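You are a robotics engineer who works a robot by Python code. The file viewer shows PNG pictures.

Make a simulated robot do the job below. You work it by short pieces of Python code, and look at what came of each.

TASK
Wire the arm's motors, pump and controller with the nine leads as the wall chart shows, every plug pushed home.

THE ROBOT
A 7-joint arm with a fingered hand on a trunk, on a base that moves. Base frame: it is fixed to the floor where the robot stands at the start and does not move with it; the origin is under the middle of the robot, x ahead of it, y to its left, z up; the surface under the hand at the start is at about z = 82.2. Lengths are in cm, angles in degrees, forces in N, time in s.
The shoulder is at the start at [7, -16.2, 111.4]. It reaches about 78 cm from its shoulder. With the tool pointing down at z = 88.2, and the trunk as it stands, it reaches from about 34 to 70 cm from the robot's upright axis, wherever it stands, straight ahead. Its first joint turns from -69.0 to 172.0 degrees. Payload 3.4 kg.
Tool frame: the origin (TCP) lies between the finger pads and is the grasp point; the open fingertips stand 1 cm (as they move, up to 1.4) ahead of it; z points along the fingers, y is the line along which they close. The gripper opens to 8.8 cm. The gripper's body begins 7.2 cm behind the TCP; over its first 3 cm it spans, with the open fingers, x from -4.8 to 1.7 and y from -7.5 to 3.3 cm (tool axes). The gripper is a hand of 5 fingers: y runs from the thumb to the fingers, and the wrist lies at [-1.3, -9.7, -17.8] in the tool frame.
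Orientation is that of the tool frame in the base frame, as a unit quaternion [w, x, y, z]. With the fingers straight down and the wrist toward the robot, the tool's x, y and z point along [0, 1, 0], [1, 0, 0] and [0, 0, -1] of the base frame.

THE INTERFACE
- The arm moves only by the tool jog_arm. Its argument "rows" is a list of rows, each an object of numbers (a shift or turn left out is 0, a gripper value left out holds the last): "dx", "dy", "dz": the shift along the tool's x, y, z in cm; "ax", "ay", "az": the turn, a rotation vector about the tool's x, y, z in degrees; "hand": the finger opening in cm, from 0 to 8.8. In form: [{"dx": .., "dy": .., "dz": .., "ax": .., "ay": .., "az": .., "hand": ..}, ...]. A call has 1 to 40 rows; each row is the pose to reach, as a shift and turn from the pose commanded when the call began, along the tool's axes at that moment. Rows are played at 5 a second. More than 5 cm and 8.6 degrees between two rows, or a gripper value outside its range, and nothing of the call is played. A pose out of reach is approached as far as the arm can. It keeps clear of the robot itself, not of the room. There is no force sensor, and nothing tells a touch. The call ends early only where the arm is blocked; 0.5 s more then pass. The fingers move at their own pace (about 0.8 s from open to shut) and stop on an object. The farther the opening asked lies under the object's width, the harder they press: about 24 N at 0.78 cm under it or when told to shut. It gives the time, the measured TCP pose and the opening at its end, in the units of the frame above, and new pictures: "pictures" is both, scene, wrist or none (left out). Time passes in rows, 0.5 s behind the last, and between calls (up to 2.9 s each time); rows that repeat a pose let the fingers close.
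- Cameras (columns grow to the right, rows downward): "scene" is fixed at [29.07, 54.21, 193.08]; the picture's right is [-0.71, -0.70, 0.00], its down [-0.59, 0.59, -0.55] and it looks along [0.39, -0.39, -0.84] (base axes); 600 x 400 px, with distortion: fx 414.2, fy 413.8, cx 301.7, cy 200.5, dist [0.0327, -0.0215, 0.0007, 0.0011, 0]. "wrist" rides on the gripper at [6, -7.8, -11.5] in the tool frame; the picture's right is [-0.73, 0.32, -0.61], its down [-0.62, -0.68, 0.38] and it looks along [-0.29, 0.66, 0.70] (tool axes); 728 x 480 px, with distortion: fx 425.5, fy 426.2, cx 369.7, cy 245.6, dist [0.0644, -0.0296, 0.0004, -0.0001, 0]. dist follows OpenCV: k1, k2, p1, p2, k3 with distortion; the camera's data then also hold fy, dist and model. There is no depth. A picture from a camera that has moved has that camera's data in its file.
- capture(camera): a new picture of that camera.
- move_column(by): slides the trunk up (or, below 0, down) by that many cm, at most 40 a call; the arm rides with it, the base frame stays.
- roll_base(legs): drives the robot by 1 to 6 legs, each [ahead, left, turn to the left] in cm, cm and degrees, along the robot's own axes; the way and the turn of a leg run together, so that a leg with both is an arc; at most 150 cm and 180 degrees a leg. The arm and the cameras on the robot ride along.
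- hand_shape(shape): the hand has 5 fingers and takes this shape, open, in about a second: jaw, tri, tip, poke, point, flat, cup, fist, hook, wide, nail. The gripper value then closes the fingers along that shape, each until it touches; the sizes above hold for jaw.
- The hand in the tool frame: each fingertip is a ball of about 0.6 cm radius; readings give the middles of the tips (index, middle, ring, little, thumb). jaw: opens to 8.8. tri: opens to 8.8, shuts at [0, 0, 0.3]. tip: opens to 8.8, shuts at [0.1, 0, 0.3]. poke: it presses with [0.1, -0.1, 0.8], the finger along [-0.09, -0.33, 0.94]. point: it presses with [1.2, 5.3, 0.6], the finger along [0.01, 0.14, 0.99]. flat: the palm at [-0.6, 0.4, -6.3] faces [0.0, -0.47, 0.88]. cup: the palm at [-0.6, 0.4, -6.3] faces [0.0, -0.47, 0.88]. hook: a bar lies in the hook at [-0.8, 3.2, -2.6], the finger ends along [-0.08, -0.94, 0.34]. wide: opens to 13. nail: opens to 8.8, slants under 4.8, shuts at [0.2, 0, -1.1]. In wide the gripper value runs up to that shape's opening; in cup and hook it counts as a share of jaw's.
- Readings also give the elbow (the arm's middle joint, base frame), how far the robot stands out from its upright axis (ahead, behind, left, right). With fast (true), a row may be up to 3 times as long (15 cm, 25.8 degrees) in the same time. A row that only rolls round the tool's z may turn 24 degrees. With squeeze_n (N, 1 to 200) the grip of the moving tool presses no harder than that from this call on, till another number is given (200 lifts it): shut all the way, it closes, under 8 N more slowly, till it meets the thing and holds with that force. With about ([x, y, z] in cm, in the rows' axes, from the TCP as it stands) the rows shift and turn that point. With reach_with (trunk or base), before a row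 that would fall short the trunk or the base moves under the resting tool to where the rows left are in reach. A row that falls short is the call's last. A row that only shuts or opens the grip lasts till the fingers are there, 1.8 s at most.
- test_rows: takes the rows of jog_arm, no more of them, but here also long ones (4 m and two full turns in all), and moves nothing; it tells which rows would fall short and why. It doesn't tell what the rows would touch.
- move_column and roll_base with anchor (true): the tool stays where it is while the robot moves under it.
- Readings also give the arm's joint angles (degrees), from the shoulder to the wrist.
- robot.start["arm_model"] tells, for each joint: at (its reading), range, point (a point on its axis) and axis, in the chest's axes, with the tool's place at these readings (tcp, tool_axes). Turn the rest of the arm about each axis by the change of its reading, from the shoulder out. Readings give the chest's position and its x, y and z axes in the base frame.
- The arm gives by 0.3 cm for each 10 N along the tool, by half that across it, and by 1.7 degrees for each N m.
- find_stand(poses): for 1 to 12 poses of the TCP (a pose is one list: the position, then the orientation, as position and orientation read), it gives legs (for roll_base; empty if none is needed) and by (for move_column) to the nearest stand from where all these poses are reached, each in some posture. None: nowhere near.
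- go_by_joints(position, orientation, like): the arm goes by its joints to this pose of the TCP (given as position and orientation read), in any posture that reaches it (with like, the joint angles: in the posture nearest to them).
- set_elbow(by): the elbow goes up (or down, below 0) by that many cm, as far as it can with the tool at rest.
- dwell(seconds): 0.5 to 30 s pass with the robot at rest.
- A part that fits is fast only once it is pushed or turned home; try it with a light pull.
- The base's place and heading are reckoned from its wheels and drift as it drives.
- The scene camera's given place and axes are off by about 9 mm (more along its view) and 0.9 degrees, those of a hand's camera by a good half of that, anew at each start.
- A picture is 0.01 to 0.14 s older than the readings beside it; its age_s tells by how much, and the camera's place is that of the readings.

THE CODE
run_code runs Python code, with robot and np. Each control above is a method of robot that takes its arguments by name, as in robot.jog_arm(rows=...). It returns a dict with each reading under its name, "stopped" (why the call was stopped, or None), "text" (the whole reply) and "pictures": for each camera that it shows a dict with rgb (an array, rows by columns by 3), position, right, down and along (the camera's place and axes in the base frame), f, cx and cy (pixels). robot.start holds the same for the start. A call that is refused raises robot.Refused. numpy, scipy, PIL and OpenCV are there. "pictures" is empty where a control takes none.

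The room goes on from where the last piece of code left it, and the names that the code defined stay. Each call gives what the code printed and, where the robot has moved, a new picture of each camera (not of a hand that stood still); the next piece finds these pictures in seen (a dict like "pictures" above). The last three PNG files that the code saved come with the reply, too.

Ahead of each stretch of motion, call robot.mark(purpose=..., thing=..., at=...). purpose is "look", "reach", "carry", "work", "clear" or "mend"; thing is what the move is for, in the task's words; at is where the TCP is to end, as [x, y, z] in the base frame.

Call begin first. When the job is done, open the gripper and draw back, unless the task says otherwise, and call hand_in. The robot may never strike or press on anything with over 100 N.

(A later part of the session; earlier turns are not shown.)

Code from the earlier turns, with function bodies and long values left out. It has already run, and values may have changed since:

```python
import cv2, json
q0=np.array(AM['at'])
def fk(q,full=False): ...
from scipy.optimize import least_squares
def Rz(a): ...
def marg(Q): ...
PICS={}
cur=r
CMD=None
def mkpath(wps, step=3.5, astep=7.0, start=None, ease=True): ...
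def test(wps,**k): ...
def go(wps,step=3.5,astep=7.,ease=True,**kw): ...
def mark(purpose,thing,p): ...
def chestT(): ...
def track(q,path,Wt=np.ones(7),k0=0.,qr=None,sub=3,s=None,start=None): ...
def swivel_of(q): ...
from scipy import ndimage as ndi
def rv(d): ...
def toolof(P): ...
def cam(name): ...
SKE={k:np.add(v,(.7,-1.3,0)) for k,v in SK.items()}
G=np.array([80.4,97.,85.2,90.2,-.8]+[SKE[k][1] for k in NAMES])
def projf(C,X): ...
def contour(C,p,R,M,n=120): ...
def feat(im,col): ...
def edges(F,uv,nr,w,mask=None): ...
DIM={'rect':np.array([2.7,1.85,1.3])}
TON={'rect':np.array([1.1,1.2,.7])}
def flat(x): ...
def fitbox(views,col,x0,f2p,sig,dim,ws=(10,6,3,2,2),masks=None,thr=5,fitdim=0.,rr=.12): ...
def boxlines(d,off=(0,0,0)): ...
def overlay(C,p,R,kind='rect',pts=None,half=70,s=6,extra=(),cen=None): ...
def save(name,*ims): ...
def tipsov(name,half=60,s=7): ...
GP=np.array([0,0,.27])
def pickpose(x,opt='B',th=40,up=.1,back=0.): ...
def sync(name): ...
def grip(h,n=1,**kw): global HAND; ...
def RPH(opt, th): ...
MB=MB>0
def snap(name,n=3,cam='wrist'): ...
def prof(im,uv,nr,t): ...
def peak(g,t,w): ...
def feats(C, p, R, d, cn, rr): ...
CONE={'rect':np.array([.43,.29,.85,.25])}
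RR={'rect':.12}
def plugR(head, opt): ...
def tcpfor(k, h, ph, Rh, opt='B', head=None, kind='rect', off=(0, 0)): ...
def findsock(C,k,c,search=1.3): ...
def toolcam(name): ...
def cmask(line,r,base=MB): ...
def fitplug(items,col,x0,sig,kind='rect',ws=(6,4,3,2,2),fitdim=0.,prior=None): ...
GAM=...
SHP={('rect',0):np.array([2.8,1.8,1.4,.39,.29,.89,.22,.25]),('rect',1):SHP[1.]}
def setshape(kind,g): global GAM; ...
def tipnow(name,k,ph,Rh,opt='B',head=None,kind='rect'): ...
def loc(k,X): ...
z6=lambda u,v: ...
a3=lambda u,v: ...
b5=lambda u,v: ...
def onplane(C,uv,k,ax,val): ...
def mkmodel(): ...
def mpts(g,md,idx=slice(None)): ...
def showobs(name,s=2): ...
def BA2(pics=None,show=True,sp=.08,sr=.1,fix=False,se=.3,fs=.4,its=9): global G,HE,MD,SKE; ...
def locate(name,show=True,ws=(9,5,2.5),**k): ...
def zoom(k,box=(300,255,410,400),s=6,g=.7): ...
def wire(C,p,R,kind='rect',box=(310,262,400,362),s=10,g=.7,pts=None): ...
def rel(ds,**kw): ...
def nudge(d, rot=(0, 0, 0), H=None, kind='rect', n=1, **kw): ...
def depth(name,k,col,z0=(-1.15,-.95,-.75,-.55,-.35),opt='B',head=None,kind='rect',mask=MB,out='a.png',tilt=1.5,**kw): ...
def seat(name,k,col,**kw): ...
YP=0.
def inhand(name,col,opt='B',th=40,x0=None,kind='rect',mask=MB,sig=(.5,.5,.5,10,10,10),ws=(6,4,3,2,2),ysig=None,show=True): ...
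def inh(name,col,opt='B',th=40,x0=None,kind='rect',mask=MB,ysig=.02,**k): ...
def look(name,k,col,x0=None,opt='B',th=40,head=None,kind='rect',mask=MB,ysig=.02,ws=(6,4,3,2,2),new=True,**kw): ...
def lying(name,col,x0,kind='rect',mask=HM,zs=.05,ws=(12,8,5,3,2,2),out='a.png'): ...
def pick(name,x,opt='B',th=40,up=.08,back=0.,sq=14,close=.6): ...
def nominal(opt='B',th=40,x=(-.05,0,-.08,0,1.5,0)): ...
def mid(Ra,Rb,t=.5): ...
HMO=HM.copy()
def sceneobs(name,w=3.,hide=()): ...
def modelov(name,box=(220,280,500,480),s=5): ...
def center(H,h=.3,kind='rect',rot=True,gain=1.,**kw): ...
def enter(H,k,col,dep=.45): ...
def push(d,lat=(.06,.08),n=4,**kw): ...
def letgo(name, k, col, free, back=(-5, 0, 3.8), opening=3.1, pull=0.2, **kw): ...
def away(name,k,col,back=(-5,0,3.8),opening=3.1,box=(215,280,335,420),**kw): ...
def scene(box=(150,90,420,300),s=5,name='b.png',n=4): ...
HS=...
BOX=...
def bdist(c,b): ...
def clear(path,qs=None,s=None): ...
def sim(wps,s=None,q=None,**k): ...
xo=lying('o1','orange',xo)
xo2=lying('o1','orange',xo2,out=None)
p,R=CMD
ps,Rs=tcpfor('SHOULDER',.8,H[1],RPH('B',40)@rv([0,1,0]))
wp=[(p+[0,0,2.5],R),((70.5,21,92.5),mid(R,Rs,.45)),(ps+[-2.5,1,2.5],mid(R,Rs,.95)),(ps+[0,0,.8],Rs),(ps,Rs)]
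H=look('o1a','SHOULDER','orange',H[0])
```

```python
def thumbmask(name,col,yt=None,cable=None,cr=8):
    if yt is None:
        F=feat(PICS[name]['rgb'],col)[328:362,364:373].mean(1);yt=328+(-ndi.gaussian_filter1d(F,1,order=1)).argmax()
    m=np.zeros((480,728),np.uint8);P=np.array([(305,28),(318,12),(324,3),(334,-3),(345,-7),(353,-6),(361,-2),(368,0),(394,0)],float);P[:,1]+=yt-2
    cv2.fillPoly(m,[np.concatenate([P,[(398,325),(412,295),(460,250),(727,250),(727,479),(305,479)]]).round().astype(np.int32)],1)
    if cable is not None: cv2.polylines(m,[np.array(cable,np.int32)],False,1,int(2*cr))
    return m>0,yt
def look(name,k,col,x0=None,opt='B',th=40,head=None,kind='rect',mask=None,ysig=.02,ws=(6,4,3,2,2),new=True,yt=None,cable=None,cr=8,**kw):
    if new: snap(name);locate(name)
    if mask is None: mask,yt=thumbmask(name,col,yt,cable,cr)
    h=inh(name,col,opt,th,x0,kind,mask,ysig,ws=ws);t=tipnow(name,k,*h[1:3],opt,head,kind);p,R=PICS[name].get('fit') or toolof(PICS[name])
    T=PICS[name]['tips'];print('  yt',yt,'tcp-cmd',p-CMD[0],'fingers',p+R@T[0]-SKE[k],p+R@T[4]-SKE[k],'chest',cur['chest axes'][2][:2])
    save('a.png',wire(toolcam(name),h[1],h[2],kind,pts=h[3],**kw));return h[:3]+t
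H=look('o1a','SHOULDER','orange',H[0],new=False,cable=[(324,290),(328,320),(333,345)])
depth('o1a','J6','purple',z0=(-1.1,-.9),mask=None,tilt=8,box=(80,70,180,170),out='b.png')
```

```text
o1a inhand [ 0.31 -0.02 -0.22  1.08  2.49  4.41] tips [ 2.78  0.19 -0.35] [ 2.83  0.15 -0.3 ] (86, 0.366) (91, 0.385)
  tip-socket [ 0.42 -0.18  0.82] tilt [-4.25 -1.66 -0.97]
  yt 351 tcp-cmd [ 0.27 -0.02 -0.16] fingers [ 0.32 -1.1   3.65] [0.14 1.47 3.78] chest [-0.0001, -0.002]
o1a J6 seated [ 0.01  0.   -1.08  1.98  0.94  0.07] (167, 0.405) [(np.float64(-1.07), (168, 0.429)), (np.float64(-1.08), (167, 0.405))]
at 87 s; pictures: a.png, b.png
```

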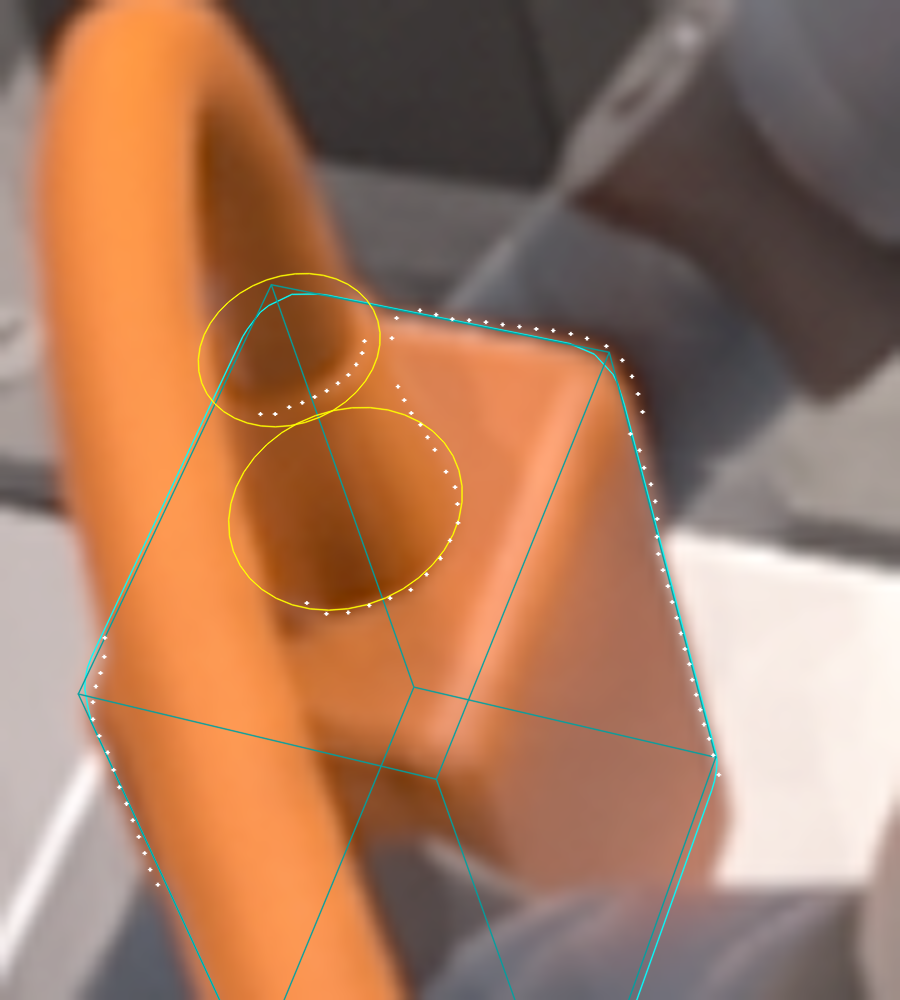

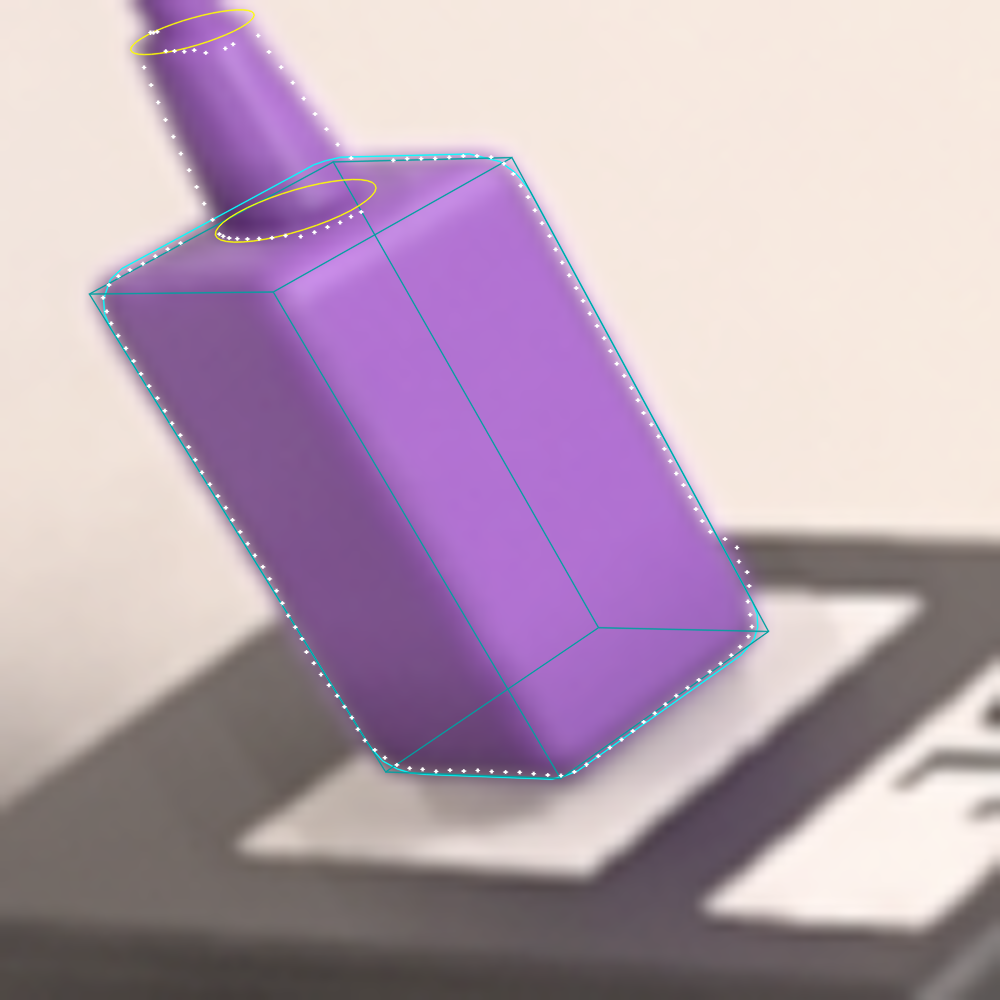

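```python
_feats=feats
USEVAL=False
def feats(*a): return [f for f in _feats(*a) if USEVAL or f[0]!='val']
def inh(name,col,opt='B',th=40,x0=None,kind='rect',mask=MB,ysig=.02,ws=(6,4,3,2,2),yaws=(-6,-3,3,6)):
    setshape(kind,0);R0_=RPH(opt,th);a=inhand(name,col,opt,th,x0,kind,mask,ysig=ysig,ws=ws);c=[a];d=DIM[kind][0]/2
    C=toolcam(name)
    for y in yaws:
        x=a[0].copy();x[5]+=y;rear=a[1]-a[2][:,0]*d;R=R0_@rv(x[3:]);p=rear+R[:,0]*d;v=rear-C['position'];p=p+v*(YP-p[1])/v[1];x[:3]=R0_.T@(p-GP)
        c.append(inhand(name,col,opt,th,x,kind,mask,ysig=ysig,ws=(3,2,2)))
    sc=lambda a:a[4][0]/(1+a[4][1]);o=[max(c,key=sc)];print('  starts',[(round(float(a[0][5]),1),a[4][0],a[4][1]) for a in c])
    setshape(kind,1);o.append(inhand(name,col,opt,th,o[0][0],kind,mask,ysig=ysig,ws=(3,2)));setshape(kind,0)
    x=(o[0][0]+o[1][0])/2;p,R=GP+R0_@x[:3],R0_@rv(x[3:6]);L=DIM[kind][0]/2+TON[kind][0]
    print(name,'inhand',x,'tips',*[R0_.T@(a[1]+a[2][:,0]*L-GP) for a in o],o[0][4],o[1][4]);return x,p,R,o[0][3]
H=look('o1a','SHOULDER','orange',H[0],new=False,cable=[(322,290),(326,320),(331,345)],cr=9)
```

```text
starts [(-2.0, 58, 0.37), (-2.7, 60, 0.37), (-2.5, 61, 0.398), (-1.8, 61, 0.417), (-1.6, 61, 0.415)]
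o1a inhand [  0.57   0.    -0.07 -15.26  -0.04  -3.27] tips [ 3.03 -0.12 -0.09] [ 3.09 -0.16 -0.02] (60, 0.37) (63, 0.316)
  tip-socket [0.15 0.13 0.56] tilt [ 3.57  0.71 15.32]
  yt 351 tcp-cmd [ 0.27 -0.02 -0.16] fingers [ 0.32 -1.1   3.65] [0.14 1.47 3.78] chest [-0.0001, -0.002]
at 87 s; pictures: a.png
```

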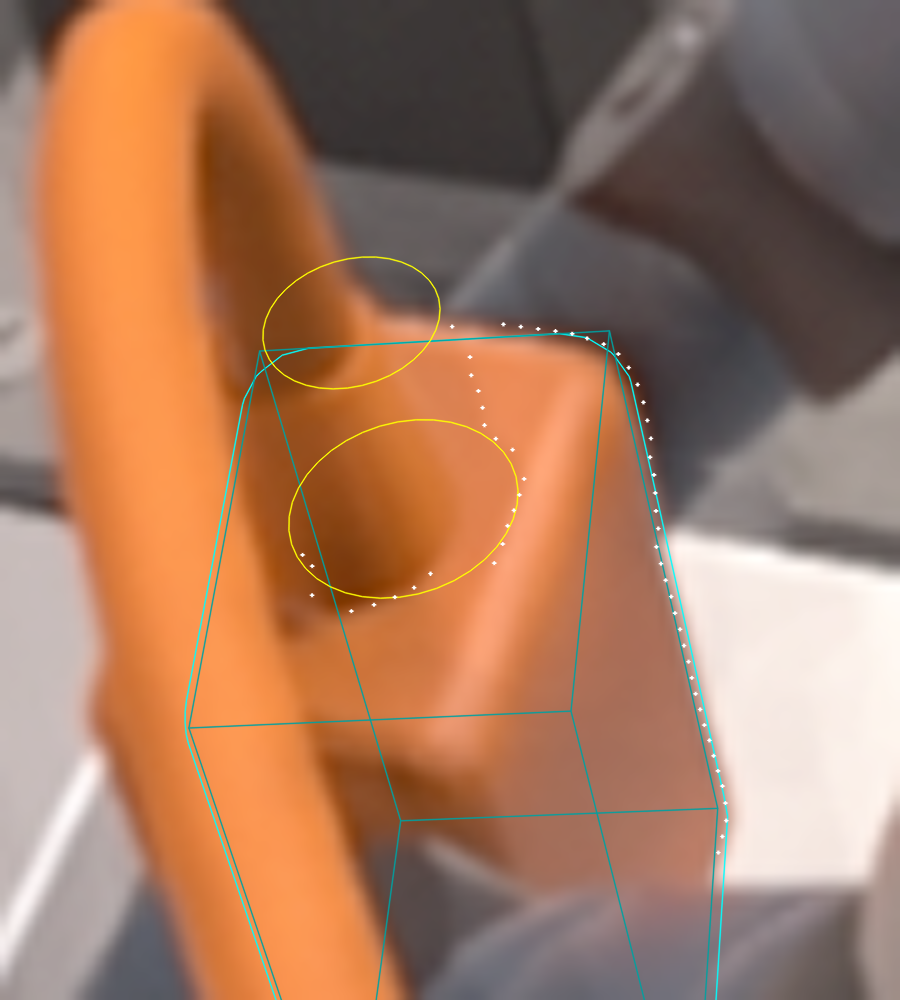

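```python
import io,contextlib
USEVAL=True;KN={}
Rw=plugR(G[4],'B')
for nm,k,z in(('g13','FLANGE',-.42),('g15','FLANGE',-.72),('g16','FLANGE',-1.1),('g17','FLANGE',-1.1),('j6c','J6',-.15),('j6d','J6',-.5),('j6gp','J6',-1.07)):
    x=depth(nm,k,'purple',z0=(z,),out=None,tilt=4);R=rv(x[3:])@Rw;KN[nm]=(SKE[k]+x[:3]-R[:,0]*2.5,R)
def edgeline(which,ph,t,d,rr):
    a,b,c=np.array(d)/2-rr;ph=np.radians(ph);cs,sn=rr*np.cos(ph)+0*t,rr*np.sin(ph)+0*t
    if which==0: return np.stack([-a-cs,t*b,c+sn],-1)      # rear/top
    if which==1: return np.stack([-a-cs,-b-sn,t*c],-1)     # rear/thumb side
    return np.stack([t*a,-b-cs,c+sn],-1)                   # thumb side/top
import matplotlib;matplotlib.use('Agg');import matplotlib.pyplot as plt
setshape('rect',0);fig,ax=plt.subplots(1,3,figsize=(18,6));phs=np.arange(-30,121,3.)
for nm,(p,R) in KN.items():
    C=cam(nm);g=C['rgb'].astype(np.float32).mean(2)
    for w,ts in((0,np.linspace(-.7,.9,10)),(1,np.linspace(.1,.8,6)),(2,np.linspace(-.9,-.5,6))):
        v=[]
        for ph in phs:
            P=edgeline(w,np.clip(ph,0,90),ts,DIM['rect'],.25);ex=np.radians(ph-np.clip(ph,0,90))*.25
            dv=[[(0,0,1),(1,0,0)],[(0,-1,0),(1,0,0)],[(0,0,1),(0,1,0)]][w][int(ph>90)];uv=projf(C,(P+ex*np.array(dv))@R.T+p).astype(np.float32)
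            v.append(cv2.remap(g,uv[None,:,0],uv[None,:,1],cv2.INTER_CUBIC).mean())
        ax[w].plot(phs,v,label=nm);ax[w].grid(True)
ax[0].legend();plt.tight_layout();plt.savefig('b.png',dpi=90)
```

```text
g13 FLANGE seated [ 0.   -0.   -0.26 -0.85 -2.37  0.19] (100, 0.446) [(np.float64(-0.26), (100, 0.446))]
g15 FLANGE seated [ 0.    0.   -0.79  1.39  0.31 -0.23] (108, 0.446) [(np.float64(-0.79), (108, 0.446))]
g16 FLANGE seated [-0.   -0.   -1.16  1.31  0.59 -0.09] (92, 0.462) [(np.float64(-1.16), (92, 0.462))]
g17 FLANGE seated [ 0.   -0.   -1.14  0.88  0.12  0.02] (87, 0.511) [(np.float64(-1.14), (87, 0.511))]
j6c J6 seated [-0.    0.   -0.15  0.59 -0.56  0.1 ] (105, 0.381) [(np.float64(-0.15), (105, 0.381))]
j6d J6 seated [ 0.    0.   -0.52  0.06  0.84  0.09] (105, 0.345) [(np.float64(-0.52), (105, 0.345))]
j6gp J6 seated [ 0.    0.   -1.    1.72  0.23 -0.04] (105, 0.512) [(np.float64(-1.0), (105, 0.512))]
Traceback (most recent call last):
  File "code86", line 12, in <module>
    import matplotlib;matplotlib.use('Agg');import matplotlib.pyplot as plt
    ^^^^^^^^^^^^^^^^^
ModuleNotFoundError: No module named 'matplotlib'
at 87 s; pictures: none, as the robot has not moved
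```

```python
setshape('rect',0);phs=np.arange(-30,121,7.5);print(phs)
for w,ts in((0,np.linspace(-.7,.9,10)),(1,np.linspace(.1,.8,6)),(2,np.linspace(-.9,-.5,6))):
    print('edge',w)
    for nm,(p,R) in KN.items():
        C=cam(nm);g=C['rgb'].astype(np.float32).mean(2);v=[]
        for ph in phs:
            P=edgeline(w,np.clip(ph,0,90),ts,DIM['rect'],.25);ex=np.radians(ph-np.clip(ph,0,90))*.25
            dv=[[(0,0,1),(1,0,0)],[(0,-1,0),(1,0,0)],[(0,0,1),(0,1,0)]][w][int(ph>90)];uv=projf(C,(P+ex*np.array(dv))@R.T+p).astype(np.float32)
            v.append(cv2.remap(g,uv[None,:,0],uv[None,:,1],cv2.INTER_CUBIC).mean())
        print('%5s'%nm,np.array(v).round().astype(int))
```

```text
[-30.  -22.5 -15.   -7.5   0.    7.5  15.   22.5  30.   37.5  45.   52.5  60.   67.5  75.   82.5  90.   97.5 105.  112.5 120. ]
edge 0
  g13 [106 111 117 122 124 125 129 142 156 157 150 139 130 123 119 116 115 114 113 112 112]
  g15 [109 114 119 122 124 126 131 145 158 158 150 140 132 126 121 118 116 116 115 115 114]
  g16 [114 120 124 126 127 130 140 156 162 157 146 136 130 125 121 120 119 118 118 117 117]
  g17 [120 126 130 131 133 136 146 164 170 164 153 142 136 130 126 124 123 123 122 121 120]
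  j6c [ 99 102 105 106 107 109 117 132 143 142 135 125 115 106  99  94  92  90  88  86  85]
  j6d [ 97 100 102 103 104 106 115 130 140 139 133 125 116 107 100  96  93  92  90  88  87]
 j6gp [102 105 107 108 108 109 116 131 143 142 139 130 121 113 106 102  99  97  95  94  92]
edge 1
  g13 [ 96  98 101 103 104 105 107 105 102 103 104  99  97  99 101 104 106 107 107 107 108]
  g15 [ 98 100 102 103 104 105 106 108 106 102 103 101  96  95  95  97  98 100 102 104 105]
  g16 [107 108 109 111 112 112 113 110 102  96  91  76  63  61  65  69  72  74  75  76  76]
  g17 [112 113 114 115 116 117 118 116 107  97  90  76  66  66  69  73  76  78  79  79  79]
  j6c [104 106 108 109 110 112 112 111 108 108 102  90  82  77  72  68  65  63  62  61  60]
  j6d [101 102 104 105 107 108 109 108 104 103 100  91  84  80  76  71  67  65  63  62  62]
 j6gp [110 112 113 114 114 115 113 110 109 103  91  83  79  74  71  69  68  68  67  67  67]
edge 2
  g13 [ 88  78  72  70  71  72  72  71  73  72  71  71  76  84  92  99 102 104 105 106 107]
  g15 [ 84  76  73  72  70  68  68  70  72  76  80  84  92  99 103 105 106 107 108 109 110]
  g16 [ 73  73  72  71  69  67  64  65  70  76  81  88  97 105 108 110 111 111 112 112 112]
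  g17 [ 74  74  72  70  68  66  65  68  73  78  81  86  96 105 109 109 110 112 112 113 113]
  j6c [52 52 52 55 57 59 60 61 63 66 68 69 70 72 75 78 81 84 84 85 85]
  j6d [54 54 54 54 55 57 59 61 65 68 70 73 75 77 80 83 85 87 87 87 87]
 j6gp [55 56 58 59 61 62 63 65 67 70 72 74 76 78 80 83 84 86 88 89 90]
at 87 s; pictures: none, as the robot has not moved
```

```python
INNER=True
def fitplug(items,col,x0,sig,kind='rect',ws=(6,4,3,2,2),fitdim=0.,prior=None):
    n=len(x0);x=np.r_[x0,DIM[kind],CONE[kind],RR[kind]].astype(float);x00=x.copy();sg=np.r_[sig,np.full(8,fitdim)]
    free=sg>0;IM=[(feat(C['rgb'],col),C['rgb'].astype(np.float32),((C['rgb']/255.)**(GAM or 1)*255).astype(np.float32)) for C,_,_ in items]
    gf=lambda a,o=1,s=2.5:ndi.gaussian_filter1d(a,s,axis=1,order=o)*4**o
    for w in ws:
        D=[];t=np.arange(-w-4,w+4.01,.25)
        for (C,f2p,mask),(F,rgb,lin) in zip(items,IM):
            p,R=f2p(x[:n]);sh=(x[n:n+3],x[n+3:n+7],x[n+7]);Rwd=R if C.get('upR') is None else C['upR']@R;top=Rwd[2,0]<-.5
            fl=feats(C,p,R,*sh);cl=R.T@(C['position']-p);cl/=np.linalg.norm(cl)
            if INNER and top and cl[0]<-.6 and cl[1]<-.25 and cl[2]>.1:
                for ty,wh,ph,ts,cen in(('ridge',0,31,np.linspace(-.8,.85,16),(0,0,0)),('step',1,47,np.linspace(-.7,.7,6),(-1.4,0,0))):
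                    fn=lambda d,cn,rr,wh=wh,ph=ph,ts=ts:edgeline(wh,ph,ts,d,rr);uv=projf(C,fn(*sh)@R.T+p);tg=uv[-1]-uv[0];nr=np.array([tg[1],-tg[0]])/np.linalg.norm(tg)
                    nr=nr*np.sign(nr@(uv.mean(0)-projf(C,np.array(cen)@R.T+p)[0]));fl.append((ty,fn,np.tile(nr,(len(ts),1))))
            for ty,fn,nr in fl:
                uv=projf(C,fn(*sh)@R.T+p)
                if len(uv)==0: continue
                if ty=='sil':
                    gl=np.linalg.norm(gf(prof(rgb,uv,nr,t)),axis=2)/1.7
                    g=-gf(prof(F,uv,nr,t)) if col not in('black','white') else np.linalg.norm(gf(prof(rgb**.6*9,uv,nr,t)),axis=2)/1.7
                elif ty=='rgb': g=np.linalg.norm(gf(prof(rgb,uv,nr,t)),axis=2)/1.7
                elif ty=='lum': g=gf(prof(rgb,uv,nr,t).mean(2))*(1 if top else -1)
                elif ty=='ridge': g=-gf(prof(rgb,uv,nr,t).mean(2),2,4)*3
                elif ty=='step': g=-gf(prof(rgb,uv,nr,t).mean(2),1,4)
                else: g=gf(prof(rgb,uv,nr,t).mean(2),2)*(-1 if top else 1)
                off,b=peak(g,t,w);ok=(np.abs(off)<w-.2)&(b>max(2,.15*np.percentile(b,80)))
                e=uv+nr*off[:,None]
                if ty in('sil','rgb','lum') and GAM:
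                    t2=np.arange(-4,4.01,.25);o2,_=peak(np.linalg.norm(gf(prof(lin,e,nr,t2)),axis=2),t2,1.5);ok&=np.abs(o2)<1.4;e=e+nr*o2[:,None]
                ok&=(e[:,0]>3)&(e[:,0]<724)&(e[:,1]>3)&(e[:,1]<476)
                if mask is not None:
                    for dd in(0,1.5):
                        q=(e+dd*nr).round().astype(int);ok&=~mask[q[:,1].clip(0,479),q[:,0].clip(0,727)]
                if ok.any(): D.append((C,f2p,fn,ok,nr[ok],e[ok],{'val':.4,'rgb':.6,'lum':.7,'step':.6}.get(ty,1.)))
        fs=max(.7,w/3)
        def res(y):
            z=x.copy();z[free]=y;sh=(z[n:n+3],z[n+3:n+7],z[n+7]);r=[];W=[]
            for C,f2p,fn,ok,nr,e,wt in D:
                p,R=f2p(z[:n]);r.append(((projf(C,fn(*sh)[ok]@R.T+p)-e)*nr).sum(1));W.append(np.full(len(e),wt))
            r=np.concatenate(r);res.raw=r;r=np.sign(r)*fs*np.sqrt(np.log1p((r/fs)**2))*np.concatenate(W)
            return np.concatenate([r,((z-x00)[free]/sg[free])]+([prior(z[:n])] if prior else []))
        so=least_squares(res,x[free],x_scale=sg[free]);x[free]=so.x
    res(so.x);sd=np.sqrt(np.diag(np.linalg.inv(so.jac.T@so.jac)))*.5
    pts=[np.concatenate([d[5] for d in D if d[0] is C] or [np.zeros((0,2))]) for C,_,_ in items]
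    return x[:n],x[n:],(len(res.raw),round(float(np.median(np.abs(res.raw))),3)),pts,sd
def inhand(name,col,opt='B',th=40,x0=None,kind='rect',mask=MB,sig=(.5,.5,.5,10,10,10),ws=(6,4,3,2,2),ysig=None,show=True):
    R0_=RPH(opt,th);f=lambda x:(GP+R0_@x[:3],R0_@rv(x[3:6]))
    pr=lambda x:[(f(x)[0][1]-YP)/(ysig or 1)*.5,x[3]/4,x[5]/6]
    x,sh,qq,pts,sd=fitplug([(toolcam(name),f,mask)],col,np.zeros(6) if x0 is None else x0,sig,kind,ws,prior=pr)
    p,R=f(x);return x,p,R,pts[0],qq
for nm,k in(('g13','FLANGE'),('j6c','J6'),('g12','FLANGE')): look(nm,k,'purple',np.array([.1,0,-.2,0,1,0]),new=False)
H=look('o1a','SHOULDER','orange',np.array([.45,0,-.15,0,1,0]),new=False,cable=[(326,290),(329,320),(334,345)],cr=7)
```

```text
starts [(1.6, 120, 0.33), (1.6, 119, 0.324), (1.7, 122, 0.345), (1.7, 119, 0.341), (1.8, 122, 0.323)]
g13 inhand [-0.18 -0.02 -0.06 -1.02  3.3   1.83] tips [ 2.31  0.05 -0.23] [ 2.32  0.06 -0.18] (122, 0.323) (122, 0.277)
  tip-socket [-0.01 -0.01 -0.21] tilt [-1.25 -2.57  0.24]
  yt 345 tcp-cmd [-0.2  -8.97 -1.68] fingers [-0.14 -1.29  2.  ] [-0.22  1.36  2.11] chest [-0.0001, -0.002]
  starts [(-1.7, 134, 0.423), (-1.8, 135, 0.387), (-1.7, 135, 0.412), (-1.6, 134, 0.404), (-1.6, 134, 0.428)]
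j6c inhand [ 0.06 -0.04 -0.38  1.49 -0.7  -1.46] tips [ 2.59 -0.11 -0.35] [ 2.52 -0.1  -0.35] (135, 0.387) (126, 0.436)
  tip-socket [-0.   -0.02 -0.08] tilt [-0.57 -0.95  0.82]
  yt 344 tcp-cmd [15.37 -8.29  4.26] fingers [-0.2  -1.17  2.48] [-0.44  1.31  2.59] chest [-0.0001, -0.002]
  starts [(2.7, 122, 0.651), (2.9, 120, 0.677), (3.0, 121, 0.649), (2.9, 123, 0.682), (3.2, 120, 0.618)]
g12 inhand [-0.11 -0.06 -0.09  0.91  2.18  2.89] tips [ 2.37  0.08 -0.21] [ 2.4   0.05 -0.15] (120, 0.618) (122, 0.461)
  tip-socket [-0.    0.02  0.32] tilt [-2.08 -1.3  -1.75]
  yt 347 tcp-cmd [-0.16 -8.94 -1.08] fingers [-0.05 -1.15  2.8 ] [-0.08  1.4   2.71] chest [-0.0001, -0.002]
  starts [(4.5, 99, 0.387), (4.4, 100, 0.384), (4.5, 100, 0.374), (4.7, 99, 0.349), (4.9, 101, 0.356)]
o1a inhand [ 0.29 -0.04 -0.2  -0.01  2.5   4.29] tips [ 2.75  0.17 -0.35] [ 2.82  0.12 -0.26] (101, 0.356) (107, 0.299)
  tip-socket [ 0.41 -0.16  0.84] tilt [-4.13 -1.68  0.12]
  yt 351 tcp-cmd [ 0.27 -0.02 -0.16] fingers [ 0.32 -1.1   3.65] [0.14 1.47 3.78] chest [-0.0001, -0.002]
at 87 s; pictures: a.png
```

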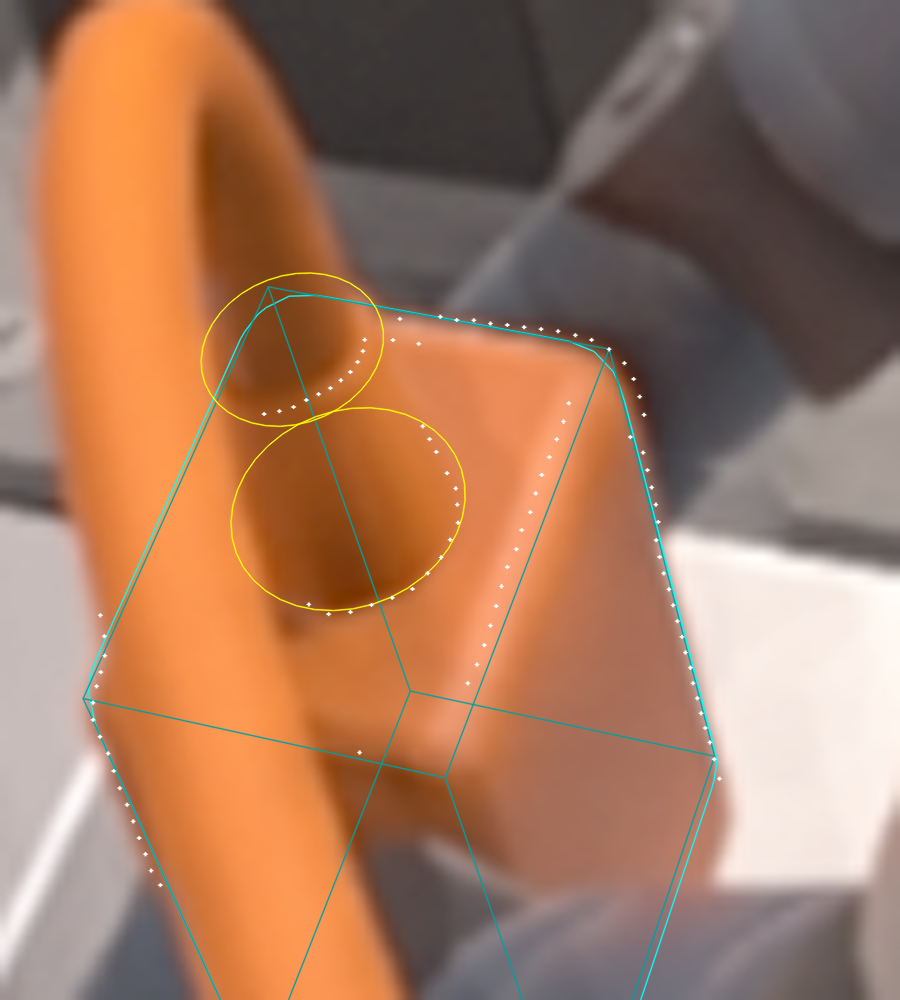

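```python
USEVAL=False
mk,yt=thumbmask('o1a','orange',None,[(326,290),(329,320),(334,345)],7);mk[338:,:335]=True;mk[:326,:325]=True
setshape('rect',0);ov=[]
for x0 in([.5,0,-.12,0,1,-1],[.29,-.02,-.2,0,2.5,4.3]):
    a=inhand('o1a','orange',x0=np.array(x0),mask=mk,ysig=.02,ws=(4,3,2,2));print(a[0],a[4]);tipnow('o1a','SHOULDER',a[1],a[2]);ov.append(wire(toolcam('o1a'),a[1],a[2],pts=a[3],g=1.))
save('a.png',*ov)
```

```text
[ 0.39 -0.02 -0.19 -1.63  0.92 -0.52] (75, 0.298)
  tip-socket [0.33 0.04 0.74] tilt [ 0.72 -0.18  1.71]
[ 0.31 -0.02 -0.21 -1.13  2.96  4.03] (77, 0.254)
  tip-socket [ 0.44 -0.17  0.82] tilt [-3.86 -2.15  1.24]
at 87 s; pictures: a.png
```

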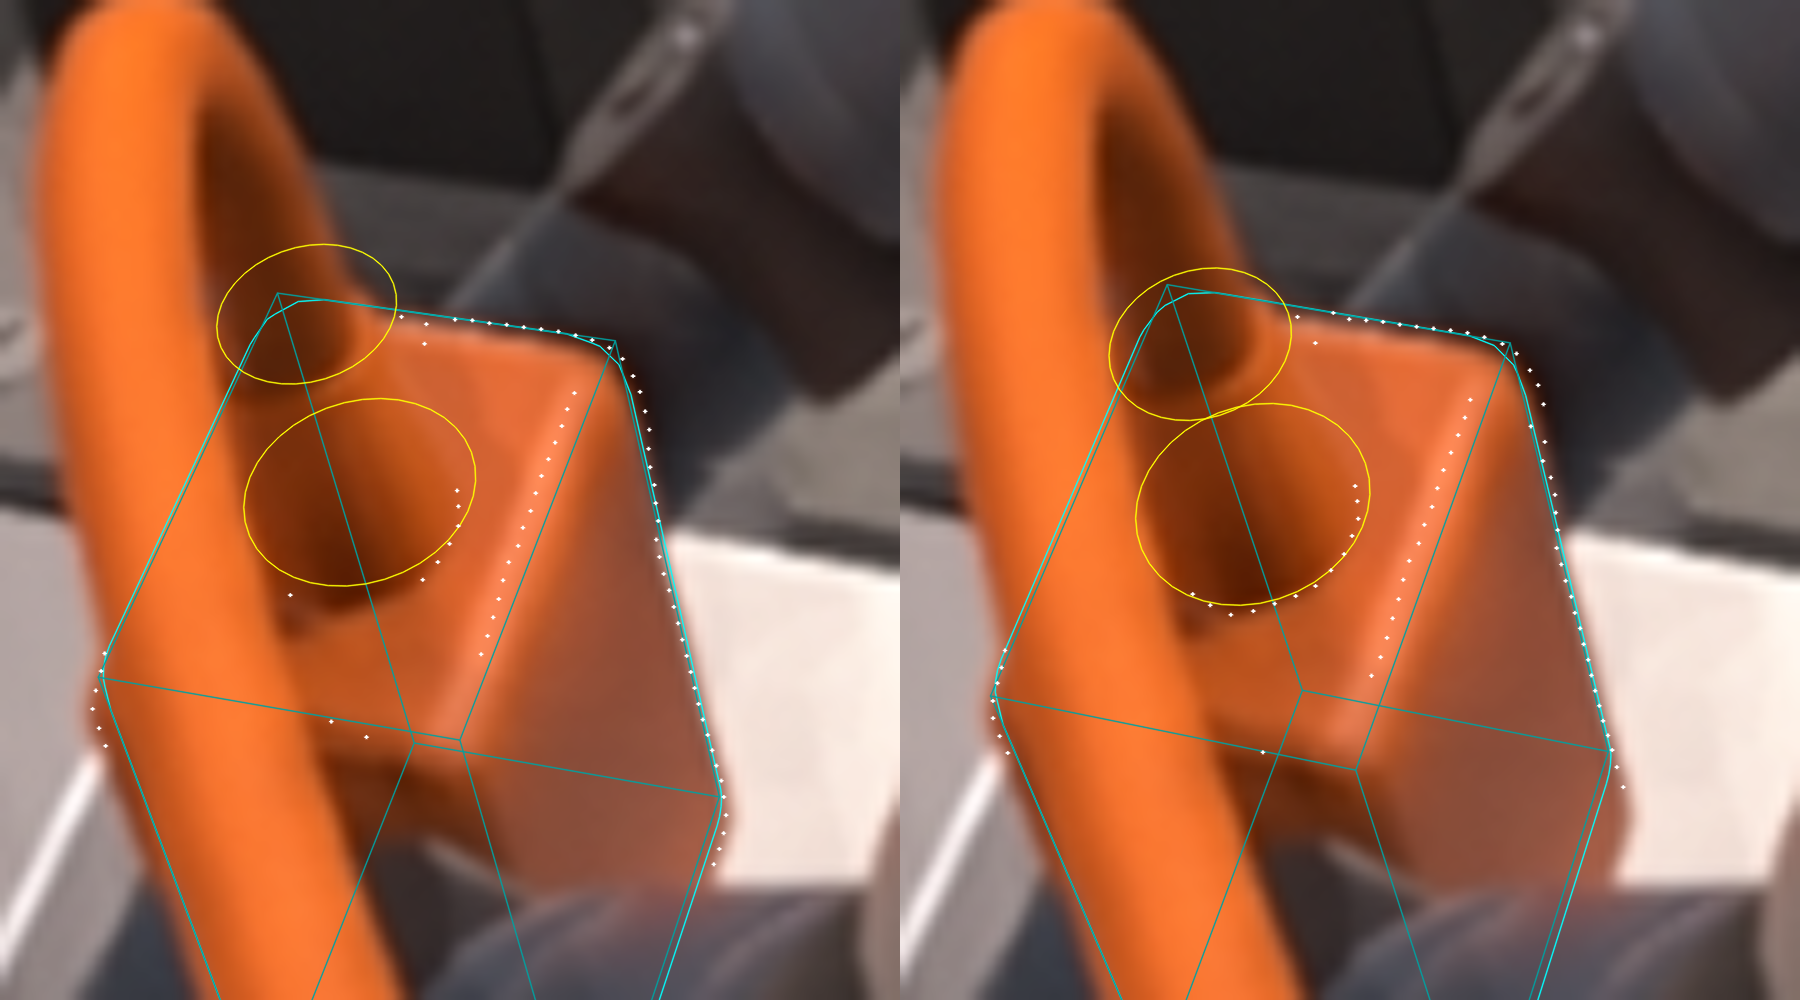

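```python
YW=np.array([.3,.59,.11],np.float32)
def fitplug(items,col,x0,sig,kind='rect',ws=(6,4,3,2,2),fitdim=0.,prior=None):
    n=len(x0);x=np.r_[x0,DIM[kind],CONE[kind],RR[kind]].astype(float);x00=x.copy();sg=np.r_[sig,np.full(8,fitdim)]
    free=sg>0;IM=[(feat(C['rgb'],col),C['rgb'].astype(np.float32)) for C,_,_ in items]
    gf=lambda a,o=1,s=2.5:ndi.gaussian_filter1d(a,s,axis=1,order=o)*4**o
    for w in ws:
        D=[];t=np.arange(-w-4,w+4.01,.25)
        for (C,f2p,mask),(F,rgb) in zip(items,IM):
            p,R=f2p(x[:n]);sh=(x[n:n+3],x[n+3:n+7],x[n+7]);Rwd=R if C.get('upR') is None else C['upR']@R;top=Rwd[2,0]<-.5
            fl=feats(C,p,R,*sh);cl=R.T@(C['position']-p);cl/=np.linalg.norm(cl)
            if INNER and top and cl[0]<-.6 and cl[1]<-.25 and cl[2]>.1:
                for ty,wh,ph,ts,cen in(('ridge',0,31,np.linspace(-.8,.85,16),(0,0,0)),('step',1,47,np.linspace(-.7,.9,9),(-1.4,0,0))):
                    fn=lambda d,cn,rr,wh=wh,ph=ph,ts=ts:edgeline(wh,ph,ts,d,rr);uv=projf(C,fn(*sh)@R.T+p);tg=uv[-1]-uv[0];nr=np.array([tg[1],-tg[0]])/np.linalg.norm(tg)
                    nr=nr*np.sign(nr@(uv.mean(0)-projf(C,np.array(cen)@R.T+p)[0]));fl.append((ty,fn,np.tile(nr,(len(ts),1))))
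            for ty,fn,nr in fl:
                uv=projf(C,fn(*sh)@R.T+p)
                if len(uv)==0: continue
                pr=prof(rgb,uv,nr,t);Y=pr@YW;gY=gf(Y);gC=gf(pr-Y[...,None]);gm=np.sqrt(gY**2+.12*(gC**2).sum(2))
                if ty=='sil':
                    g=gm
                    if col not in('black','white'):
                        gate=np.maximum(-gf(prof(F,uv,nr,t),1,5),0);g=gm*np.minimum(1,gate/(.5*gate.max(1,keepdims=True)+1.))
                elif ty=='rgb': g=gm
                elif ty=='lum': g=gY*(1 if top else -1)
                elif ty=='ridge': g=-gf(Y,2,4)*3
                elif ty=='step': g=-gf(Y,1,4)
                else: g=gf(Y,2)*(-1 if top else 1)
                off,b=peak(g,t,w);ok=(np.abs(off)<w-.2)&(b>2.5)
                e=uv+nr*off[:,None]
                if ty=='sil':
                    # bright ground bleeds over the edge
                    s=prof(rgb,e,nr,np.array([-2.,2.]))@YW;e=e+nr*(BLEED*np.clip((s[:,1]-s[:,0])/150,-1,1))[:,None]
                ok&=(e[:,0]>3)&(e[:,0]<724)&(e[:,1]>3)&(e[:,1]<476)
                if mask is not None:
                    for dd in(0,1.5):
                        q=(e+dd*nr).round().astype(int);ok&=~mask[q[:,1].clip(0,479),q[:,0].clip(0,727)]
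                if ok.any(): D.append((C,f2p,fn,ok,nr[ok],e[ok],{'val':.4,'rgb':.6,'lum':.7,'step':.6}.get(ty,1.)))
        fs=max(.7,w/3)
        def res(y):
            z=x.copy();z[free]=y;sh=(z[n:n+3],z[n+3:n+7],z[n+7]);r=[];W=[]
            for C,f2p,fn,ok,nr,e,wt in D:
                p,R=f2p(z[:n]);r.append(((projf(C,fn(*sh)[ok]@R.T+p)-e)*nr).sum(1));W.append(np.full(len(e),wt))
            r=np.concatenate(r);res.raw=r;r=np.sign(r)*fs*np.sqrt(np.log1p((r/fs)**2))*np.concatenate(W)
            return np.concatenate([r,((z-x00)[free]/sg[free])]+([prior(z[:n])] if prior else []))
        so=least_squares(res,x[free],x_scale=sg[free]);x[free]=so.x
    res(so.x);sd=np.sqrt(np.diag(np.linalg.inv(so.jac.T@so.jac)))*.5
    pts=[np.concatenate([d[5] for d in D if d[0] is C] or [np.zeros((0,2))]) for C,_,_ in items]
    return x[:n],x[n:],(len(res.raw),round(float(np.median(np.abs(res.raw))),3)),pts,sd
# shape check on unhidden plugs of known place
fs_=lambda k,i:(lambda x:(SKE[k]+[0,0,x[i]]-(rv([x[i+1],x[i+2],0])@Rw)[:,0]*2.5,rv([x[i+1],x[i+2],0])@Rw))
its=[(cam('g18'),fs_('FLANGE',0),HMO),(cam('j6h'),fs_('J6',3),HMO),(cam('o1a'),fs_('J6',3),None),(cam('o1'),lambda x:flat(x[6:10]),None),(cam('p2'),lambda x:flat(x[10:14]),None)]
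for BLEED in(0,.25,.5):
    setshape('rect',0);x,sh,qq,pts,sd=fitplug(its,'purple',[-1.1,0,0,-1.1,2,1,69.67,27.98,83.04,-30.4,49.51,-15.43,82.97,-104.7],[1,3,3]*2+[1,1,.05,5]*2,fitdim=.2,ws=(3,2,2)) if False else fitplug(its[:3]+its[4:],'purple',[-1.1,0,0,-1.1,2,1,69.67,27.98,83.04,-30.4,49.51,-15.43,82.97,-104.7],[1,3,3]*2+[0,0,0,0]+[1,1,.05,5],fitdim=.2,ws=(3,2,2))
    print(BLEED,x[:6],sh,qq)
```

```text
0 [-1.11 -1.35  0.31 -1.07  1.76  1.14] [2.77 1.78 1.37 0.36 0.3  0.89 0.22 0.18] (679, 0.265)
0.25 [-1.11 -1.27  0.24 -1.07  1.75  1.16] [2.78 1.79 1.37 0.36 0.3  0.89 0.22 0.18] (682, 0.231)
0.5 [-1.11 -1.18  0.21 -1.07  1.73  1.16] [2.79 1.8  1.37 0.37 0.29 0.89 0.22 0.17] (679, 0.219)
at 87 s; pictures: none, as the robot has not moved
```

```python
BLEED=.4;SHP[('rect',0)]=np.array([2.79,1.8,1.38,.365,.295,.89,.22,.18]);setshape('rect',0)
def inh(name,col,opt='B',th=40,x0=None,kind='rect',mask=MB,ysig=.02,ws=(6,4,3,2,2),yaws=(-5,5)):
    setshape(kind,0);R0_=RPH(opt,th);a=inhand(name,col,opt,th,x0,kind,mask,ysig=ysig,ws=ws);c=[a];d=DIM[kind][0]/2;C=toolcam(name)
    for y in yaws:
        x=a[0].copy();x[5]+=y;rear=a[1]-a[2][:,0]*d;R=R0_@rv(x[3:]);p=rear+R[:,0]*d;v=rear-C['position'];p=p+v*(YP-p[1])/v[1];x[:3]=R0_.T@(p-GP)
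        c.append(inhand(name,col,opt,th,x,kind,mask,ysig=ysig,ws=(4,3,2,2)))
    a=max(c,key=lambda a:a[4][0]/(1+a[4][1]));L=DIM[kind][0]/2+TON[kind][0]
    print(name,'inhand',a[0],a[4],'starts',[(round(float(b[0][5]),1),b[4][0],b[4][1]) for b in c]);return a[:4]
USEVAL=False
for nm,k in(('g13','FLANGE'),('j6c','J6'),('j6d','J6'),('g12','FLANGE')): look(nm,k,'purple',np.array([.1,0,-.2,0,1,0]),new=False)
H=look('o1a','SHOULDER','orange',np.array([.45,0,-.15,0,1,0]),new=False,mask=mk,g=1.)
```

```text
g13 inhand [-0.06  0.03 -0.1  -1.55  2.28  1.23] (115, 0.29) starts [(1.2, 114, 0.286), (1.2, 115, 0.29), (1.3, 115, 0.308)]
  tip-socket [-0.03 -0.03 -0.34] tilt [-0.62 -1.57  0.78]
  yt 345 tcp-cmd [-0.2  -8.97 -1.68] fingers [-0.14 -1.29  2.  ] [-0.22  1.36  2.11] chest [-0.0001, -0.002]
j6c inhand [ 0.08 -0.03 -0.41  1.73 -0.5  -1.39] (132, 0.307) starts [(-1.4, 132, 0.311), (-1.5, 132, 0.318), (-1.4, 132, 0.307)]
  tip-socket [ 0.03 -0.03 -0.11] tilt [-0.63 -1.15  0.57]
  yt 344 tcp-cmd [15.37 -8.29  4.26] fingers [-0.2  -1.17  2.48] [-0.44  1.31  2.59] chest [-0.0001, -0.002]
j6d inhand [ 0.07 -0.02 -0.39  1.91 -2.27 -0.81] (131, 0.323) starts [(-0.8, 131, 0.324), (-0.9, 131, 0.324), (-0.8, 131, 0.323)]
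  tip-socket [ 0.03 -0.03 -0.47] tilt [-1.29  0.51  0.26]
  yt 344 tcp-cmd [15.45 -8.25  3.87] fingers [-0.12 -1.13  2.09] [-0.35  1.35  2.2 ] chest [-0.0001, -0.002]
g12 inhand [ 0.01 -0.02 -0.11 -0.81  0.84  2.17] (117, 0.291) starts [(2.2, 118, 0.311), (2.2, 117, 0.291), (2.3, 115, 0.326)]
  tip-socket [-0.04  0.02  0.2 ] tilt [-1.32  0.01 -0.02]
  yt 347 tcp-cmd [-0.16 -8.94 -1.08] fingers [-0.05 -1.15  2.8 ] [-0.08  1.4   2.71] chest [-0.0001, -0.002]
o1a inhand [ 0.48 -0.02 -0.21 -0.65 -0.33  1.24] (90, 0.335) starts [(1.1, 90, 0.346), (1.1, 90, 0.365), (1.2, 90, 0.335)]
  tip-socket [ 0.3  -0.05  0.65] tilt [-1.03  1.1   0.75]
  yt None tcp-cmd [ 0.27 -0.02 -0.16] fingers [ 0.32 -1.1   3.65] [0.14 1.47 3.78] chest [-0.0001, -0.002]
at 87 s; pictures: a.png
```

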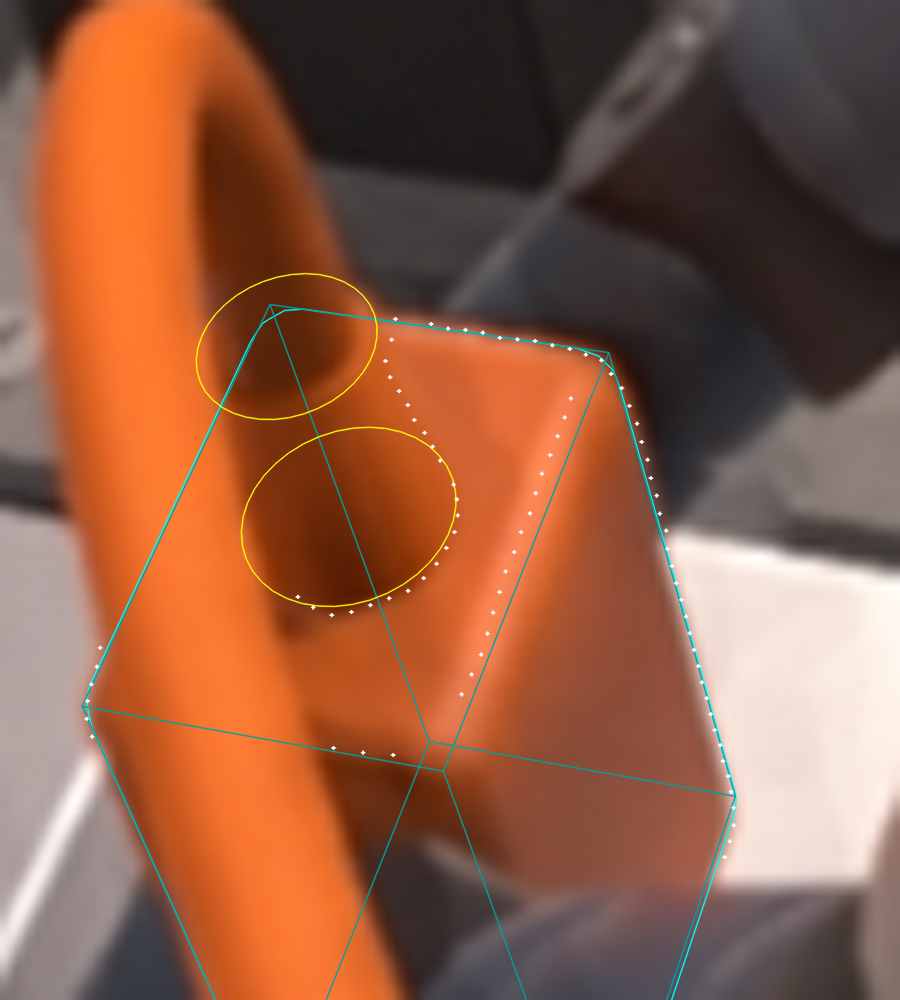

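```python
FREE=PICS['o1a']['fit'][0]-CMD[0]
enter(H,'SHOULDER','orange',dep=.6);H=look('o1b','SHOULDER','orange',H[0],g=1.);print(PICS['o1b']['fit'][0]-CMD[0]-FREE)
```

```text
t 88.7 p [79.69 10.65 88.48] w 1.4 q [-13.6, 12.2, 35.7, 90.3, -30.8, -46.0, 123.7] stop None
  err [ 0.06 -0.    0.11] [ 0.17 -0.34  0.22]
  o1b 189 med 0.11 [ 0.05  0.02 -0.02 -0.07 -0.    0.03] +- [0.01 0.01 0.02]
o1b inhand [ 0.24  0.   -0.18  0.27 -0.6  -2.5 ] (101, 0.251) starts [(-2.0, 96, 0.227), (-2.5, 101, 0.251), (-2.4, 99, 0.257)]
  tip-socket [-0.22  0.17 -0.02] tilt [ 2.51  1.14 -0.1 ]
  yt 348 tcp-cmd [0.08 0.02 0.18] fingers [-0.34 -1.21  2.71] [-0.28  1.51  2.9 ] chest [-0.0008, -0.0014]
[-0.19  0.04  0.34]
at 89 s; pictures: scene, wrist, a.png
```

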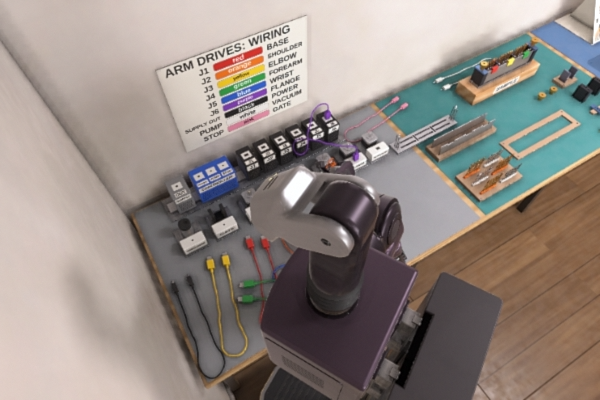

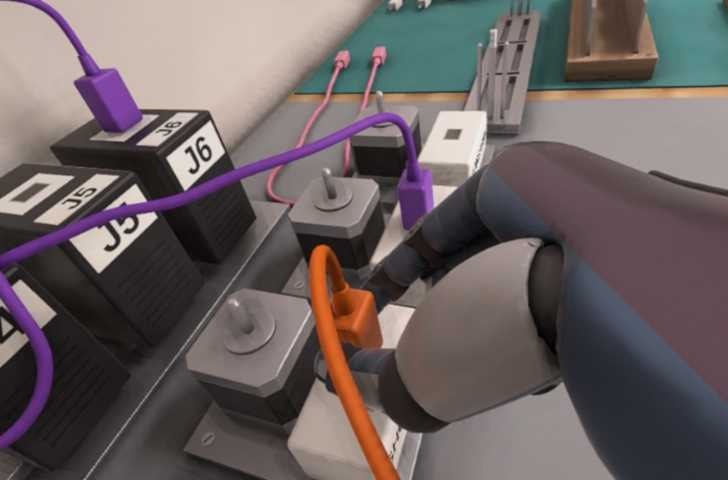

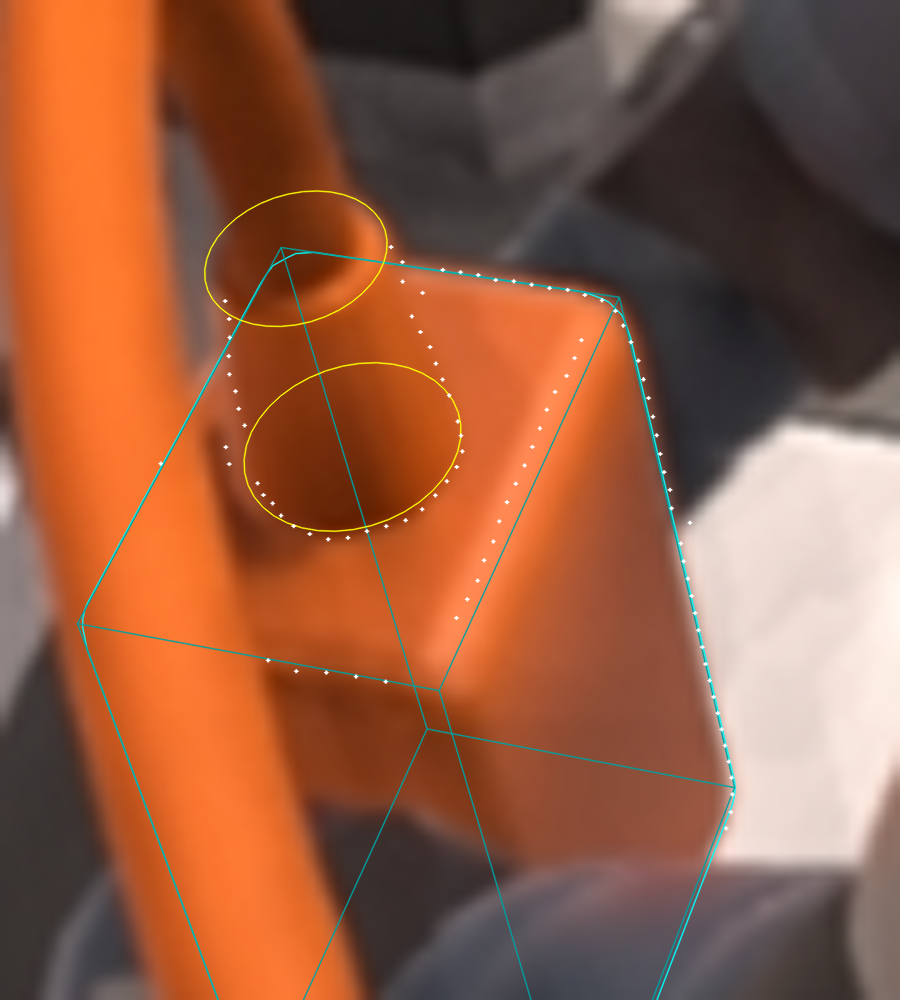

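```python
mark('mend','orange lead plug into SHOULDER',CMD[0]+[0,0,.8])
rel([(0,0,.45),(.05,-.02,.8),(.16,-.05,.85)]);H=look('o1c','SHOULDER','orange',H[0],g=1.)
```

```text
t 90.0 p [79.81 10.66 89.06] w 1.28 q [-13.8, 12.6, 35.8, 91.7, -29.5, -47.3, 122.5] stop None
  err [ 0.02  0.06 -0.16] [ 0.08 -0.09  0.07]
  o1c 192 med 0.13 [-0.01 -0.01 -0.03  0.06 -0.01  0.02] +- [0.01 0.01 0.02]
o1c inhand [ 0.5  -0.   -0.15 -5.08 -0.89  3.76] (108, 0.36) starts [(3.8, 108, 0.36), (3.8, 108, 0.372), (3.9, 107, 0.373)]
  tip-socket [-0.09 -0.16  0.25] tilt [-3.56  1.75  5.23]
  yt 354 tcp-cmd [ 0.1  -0.   -0.15] fingers [-0.06 -1.1   3.28] [-0.32  1.43  3.24] chest [0.0001, -0.002]
at 90 s; pictures: scene, wrist, a.png
```

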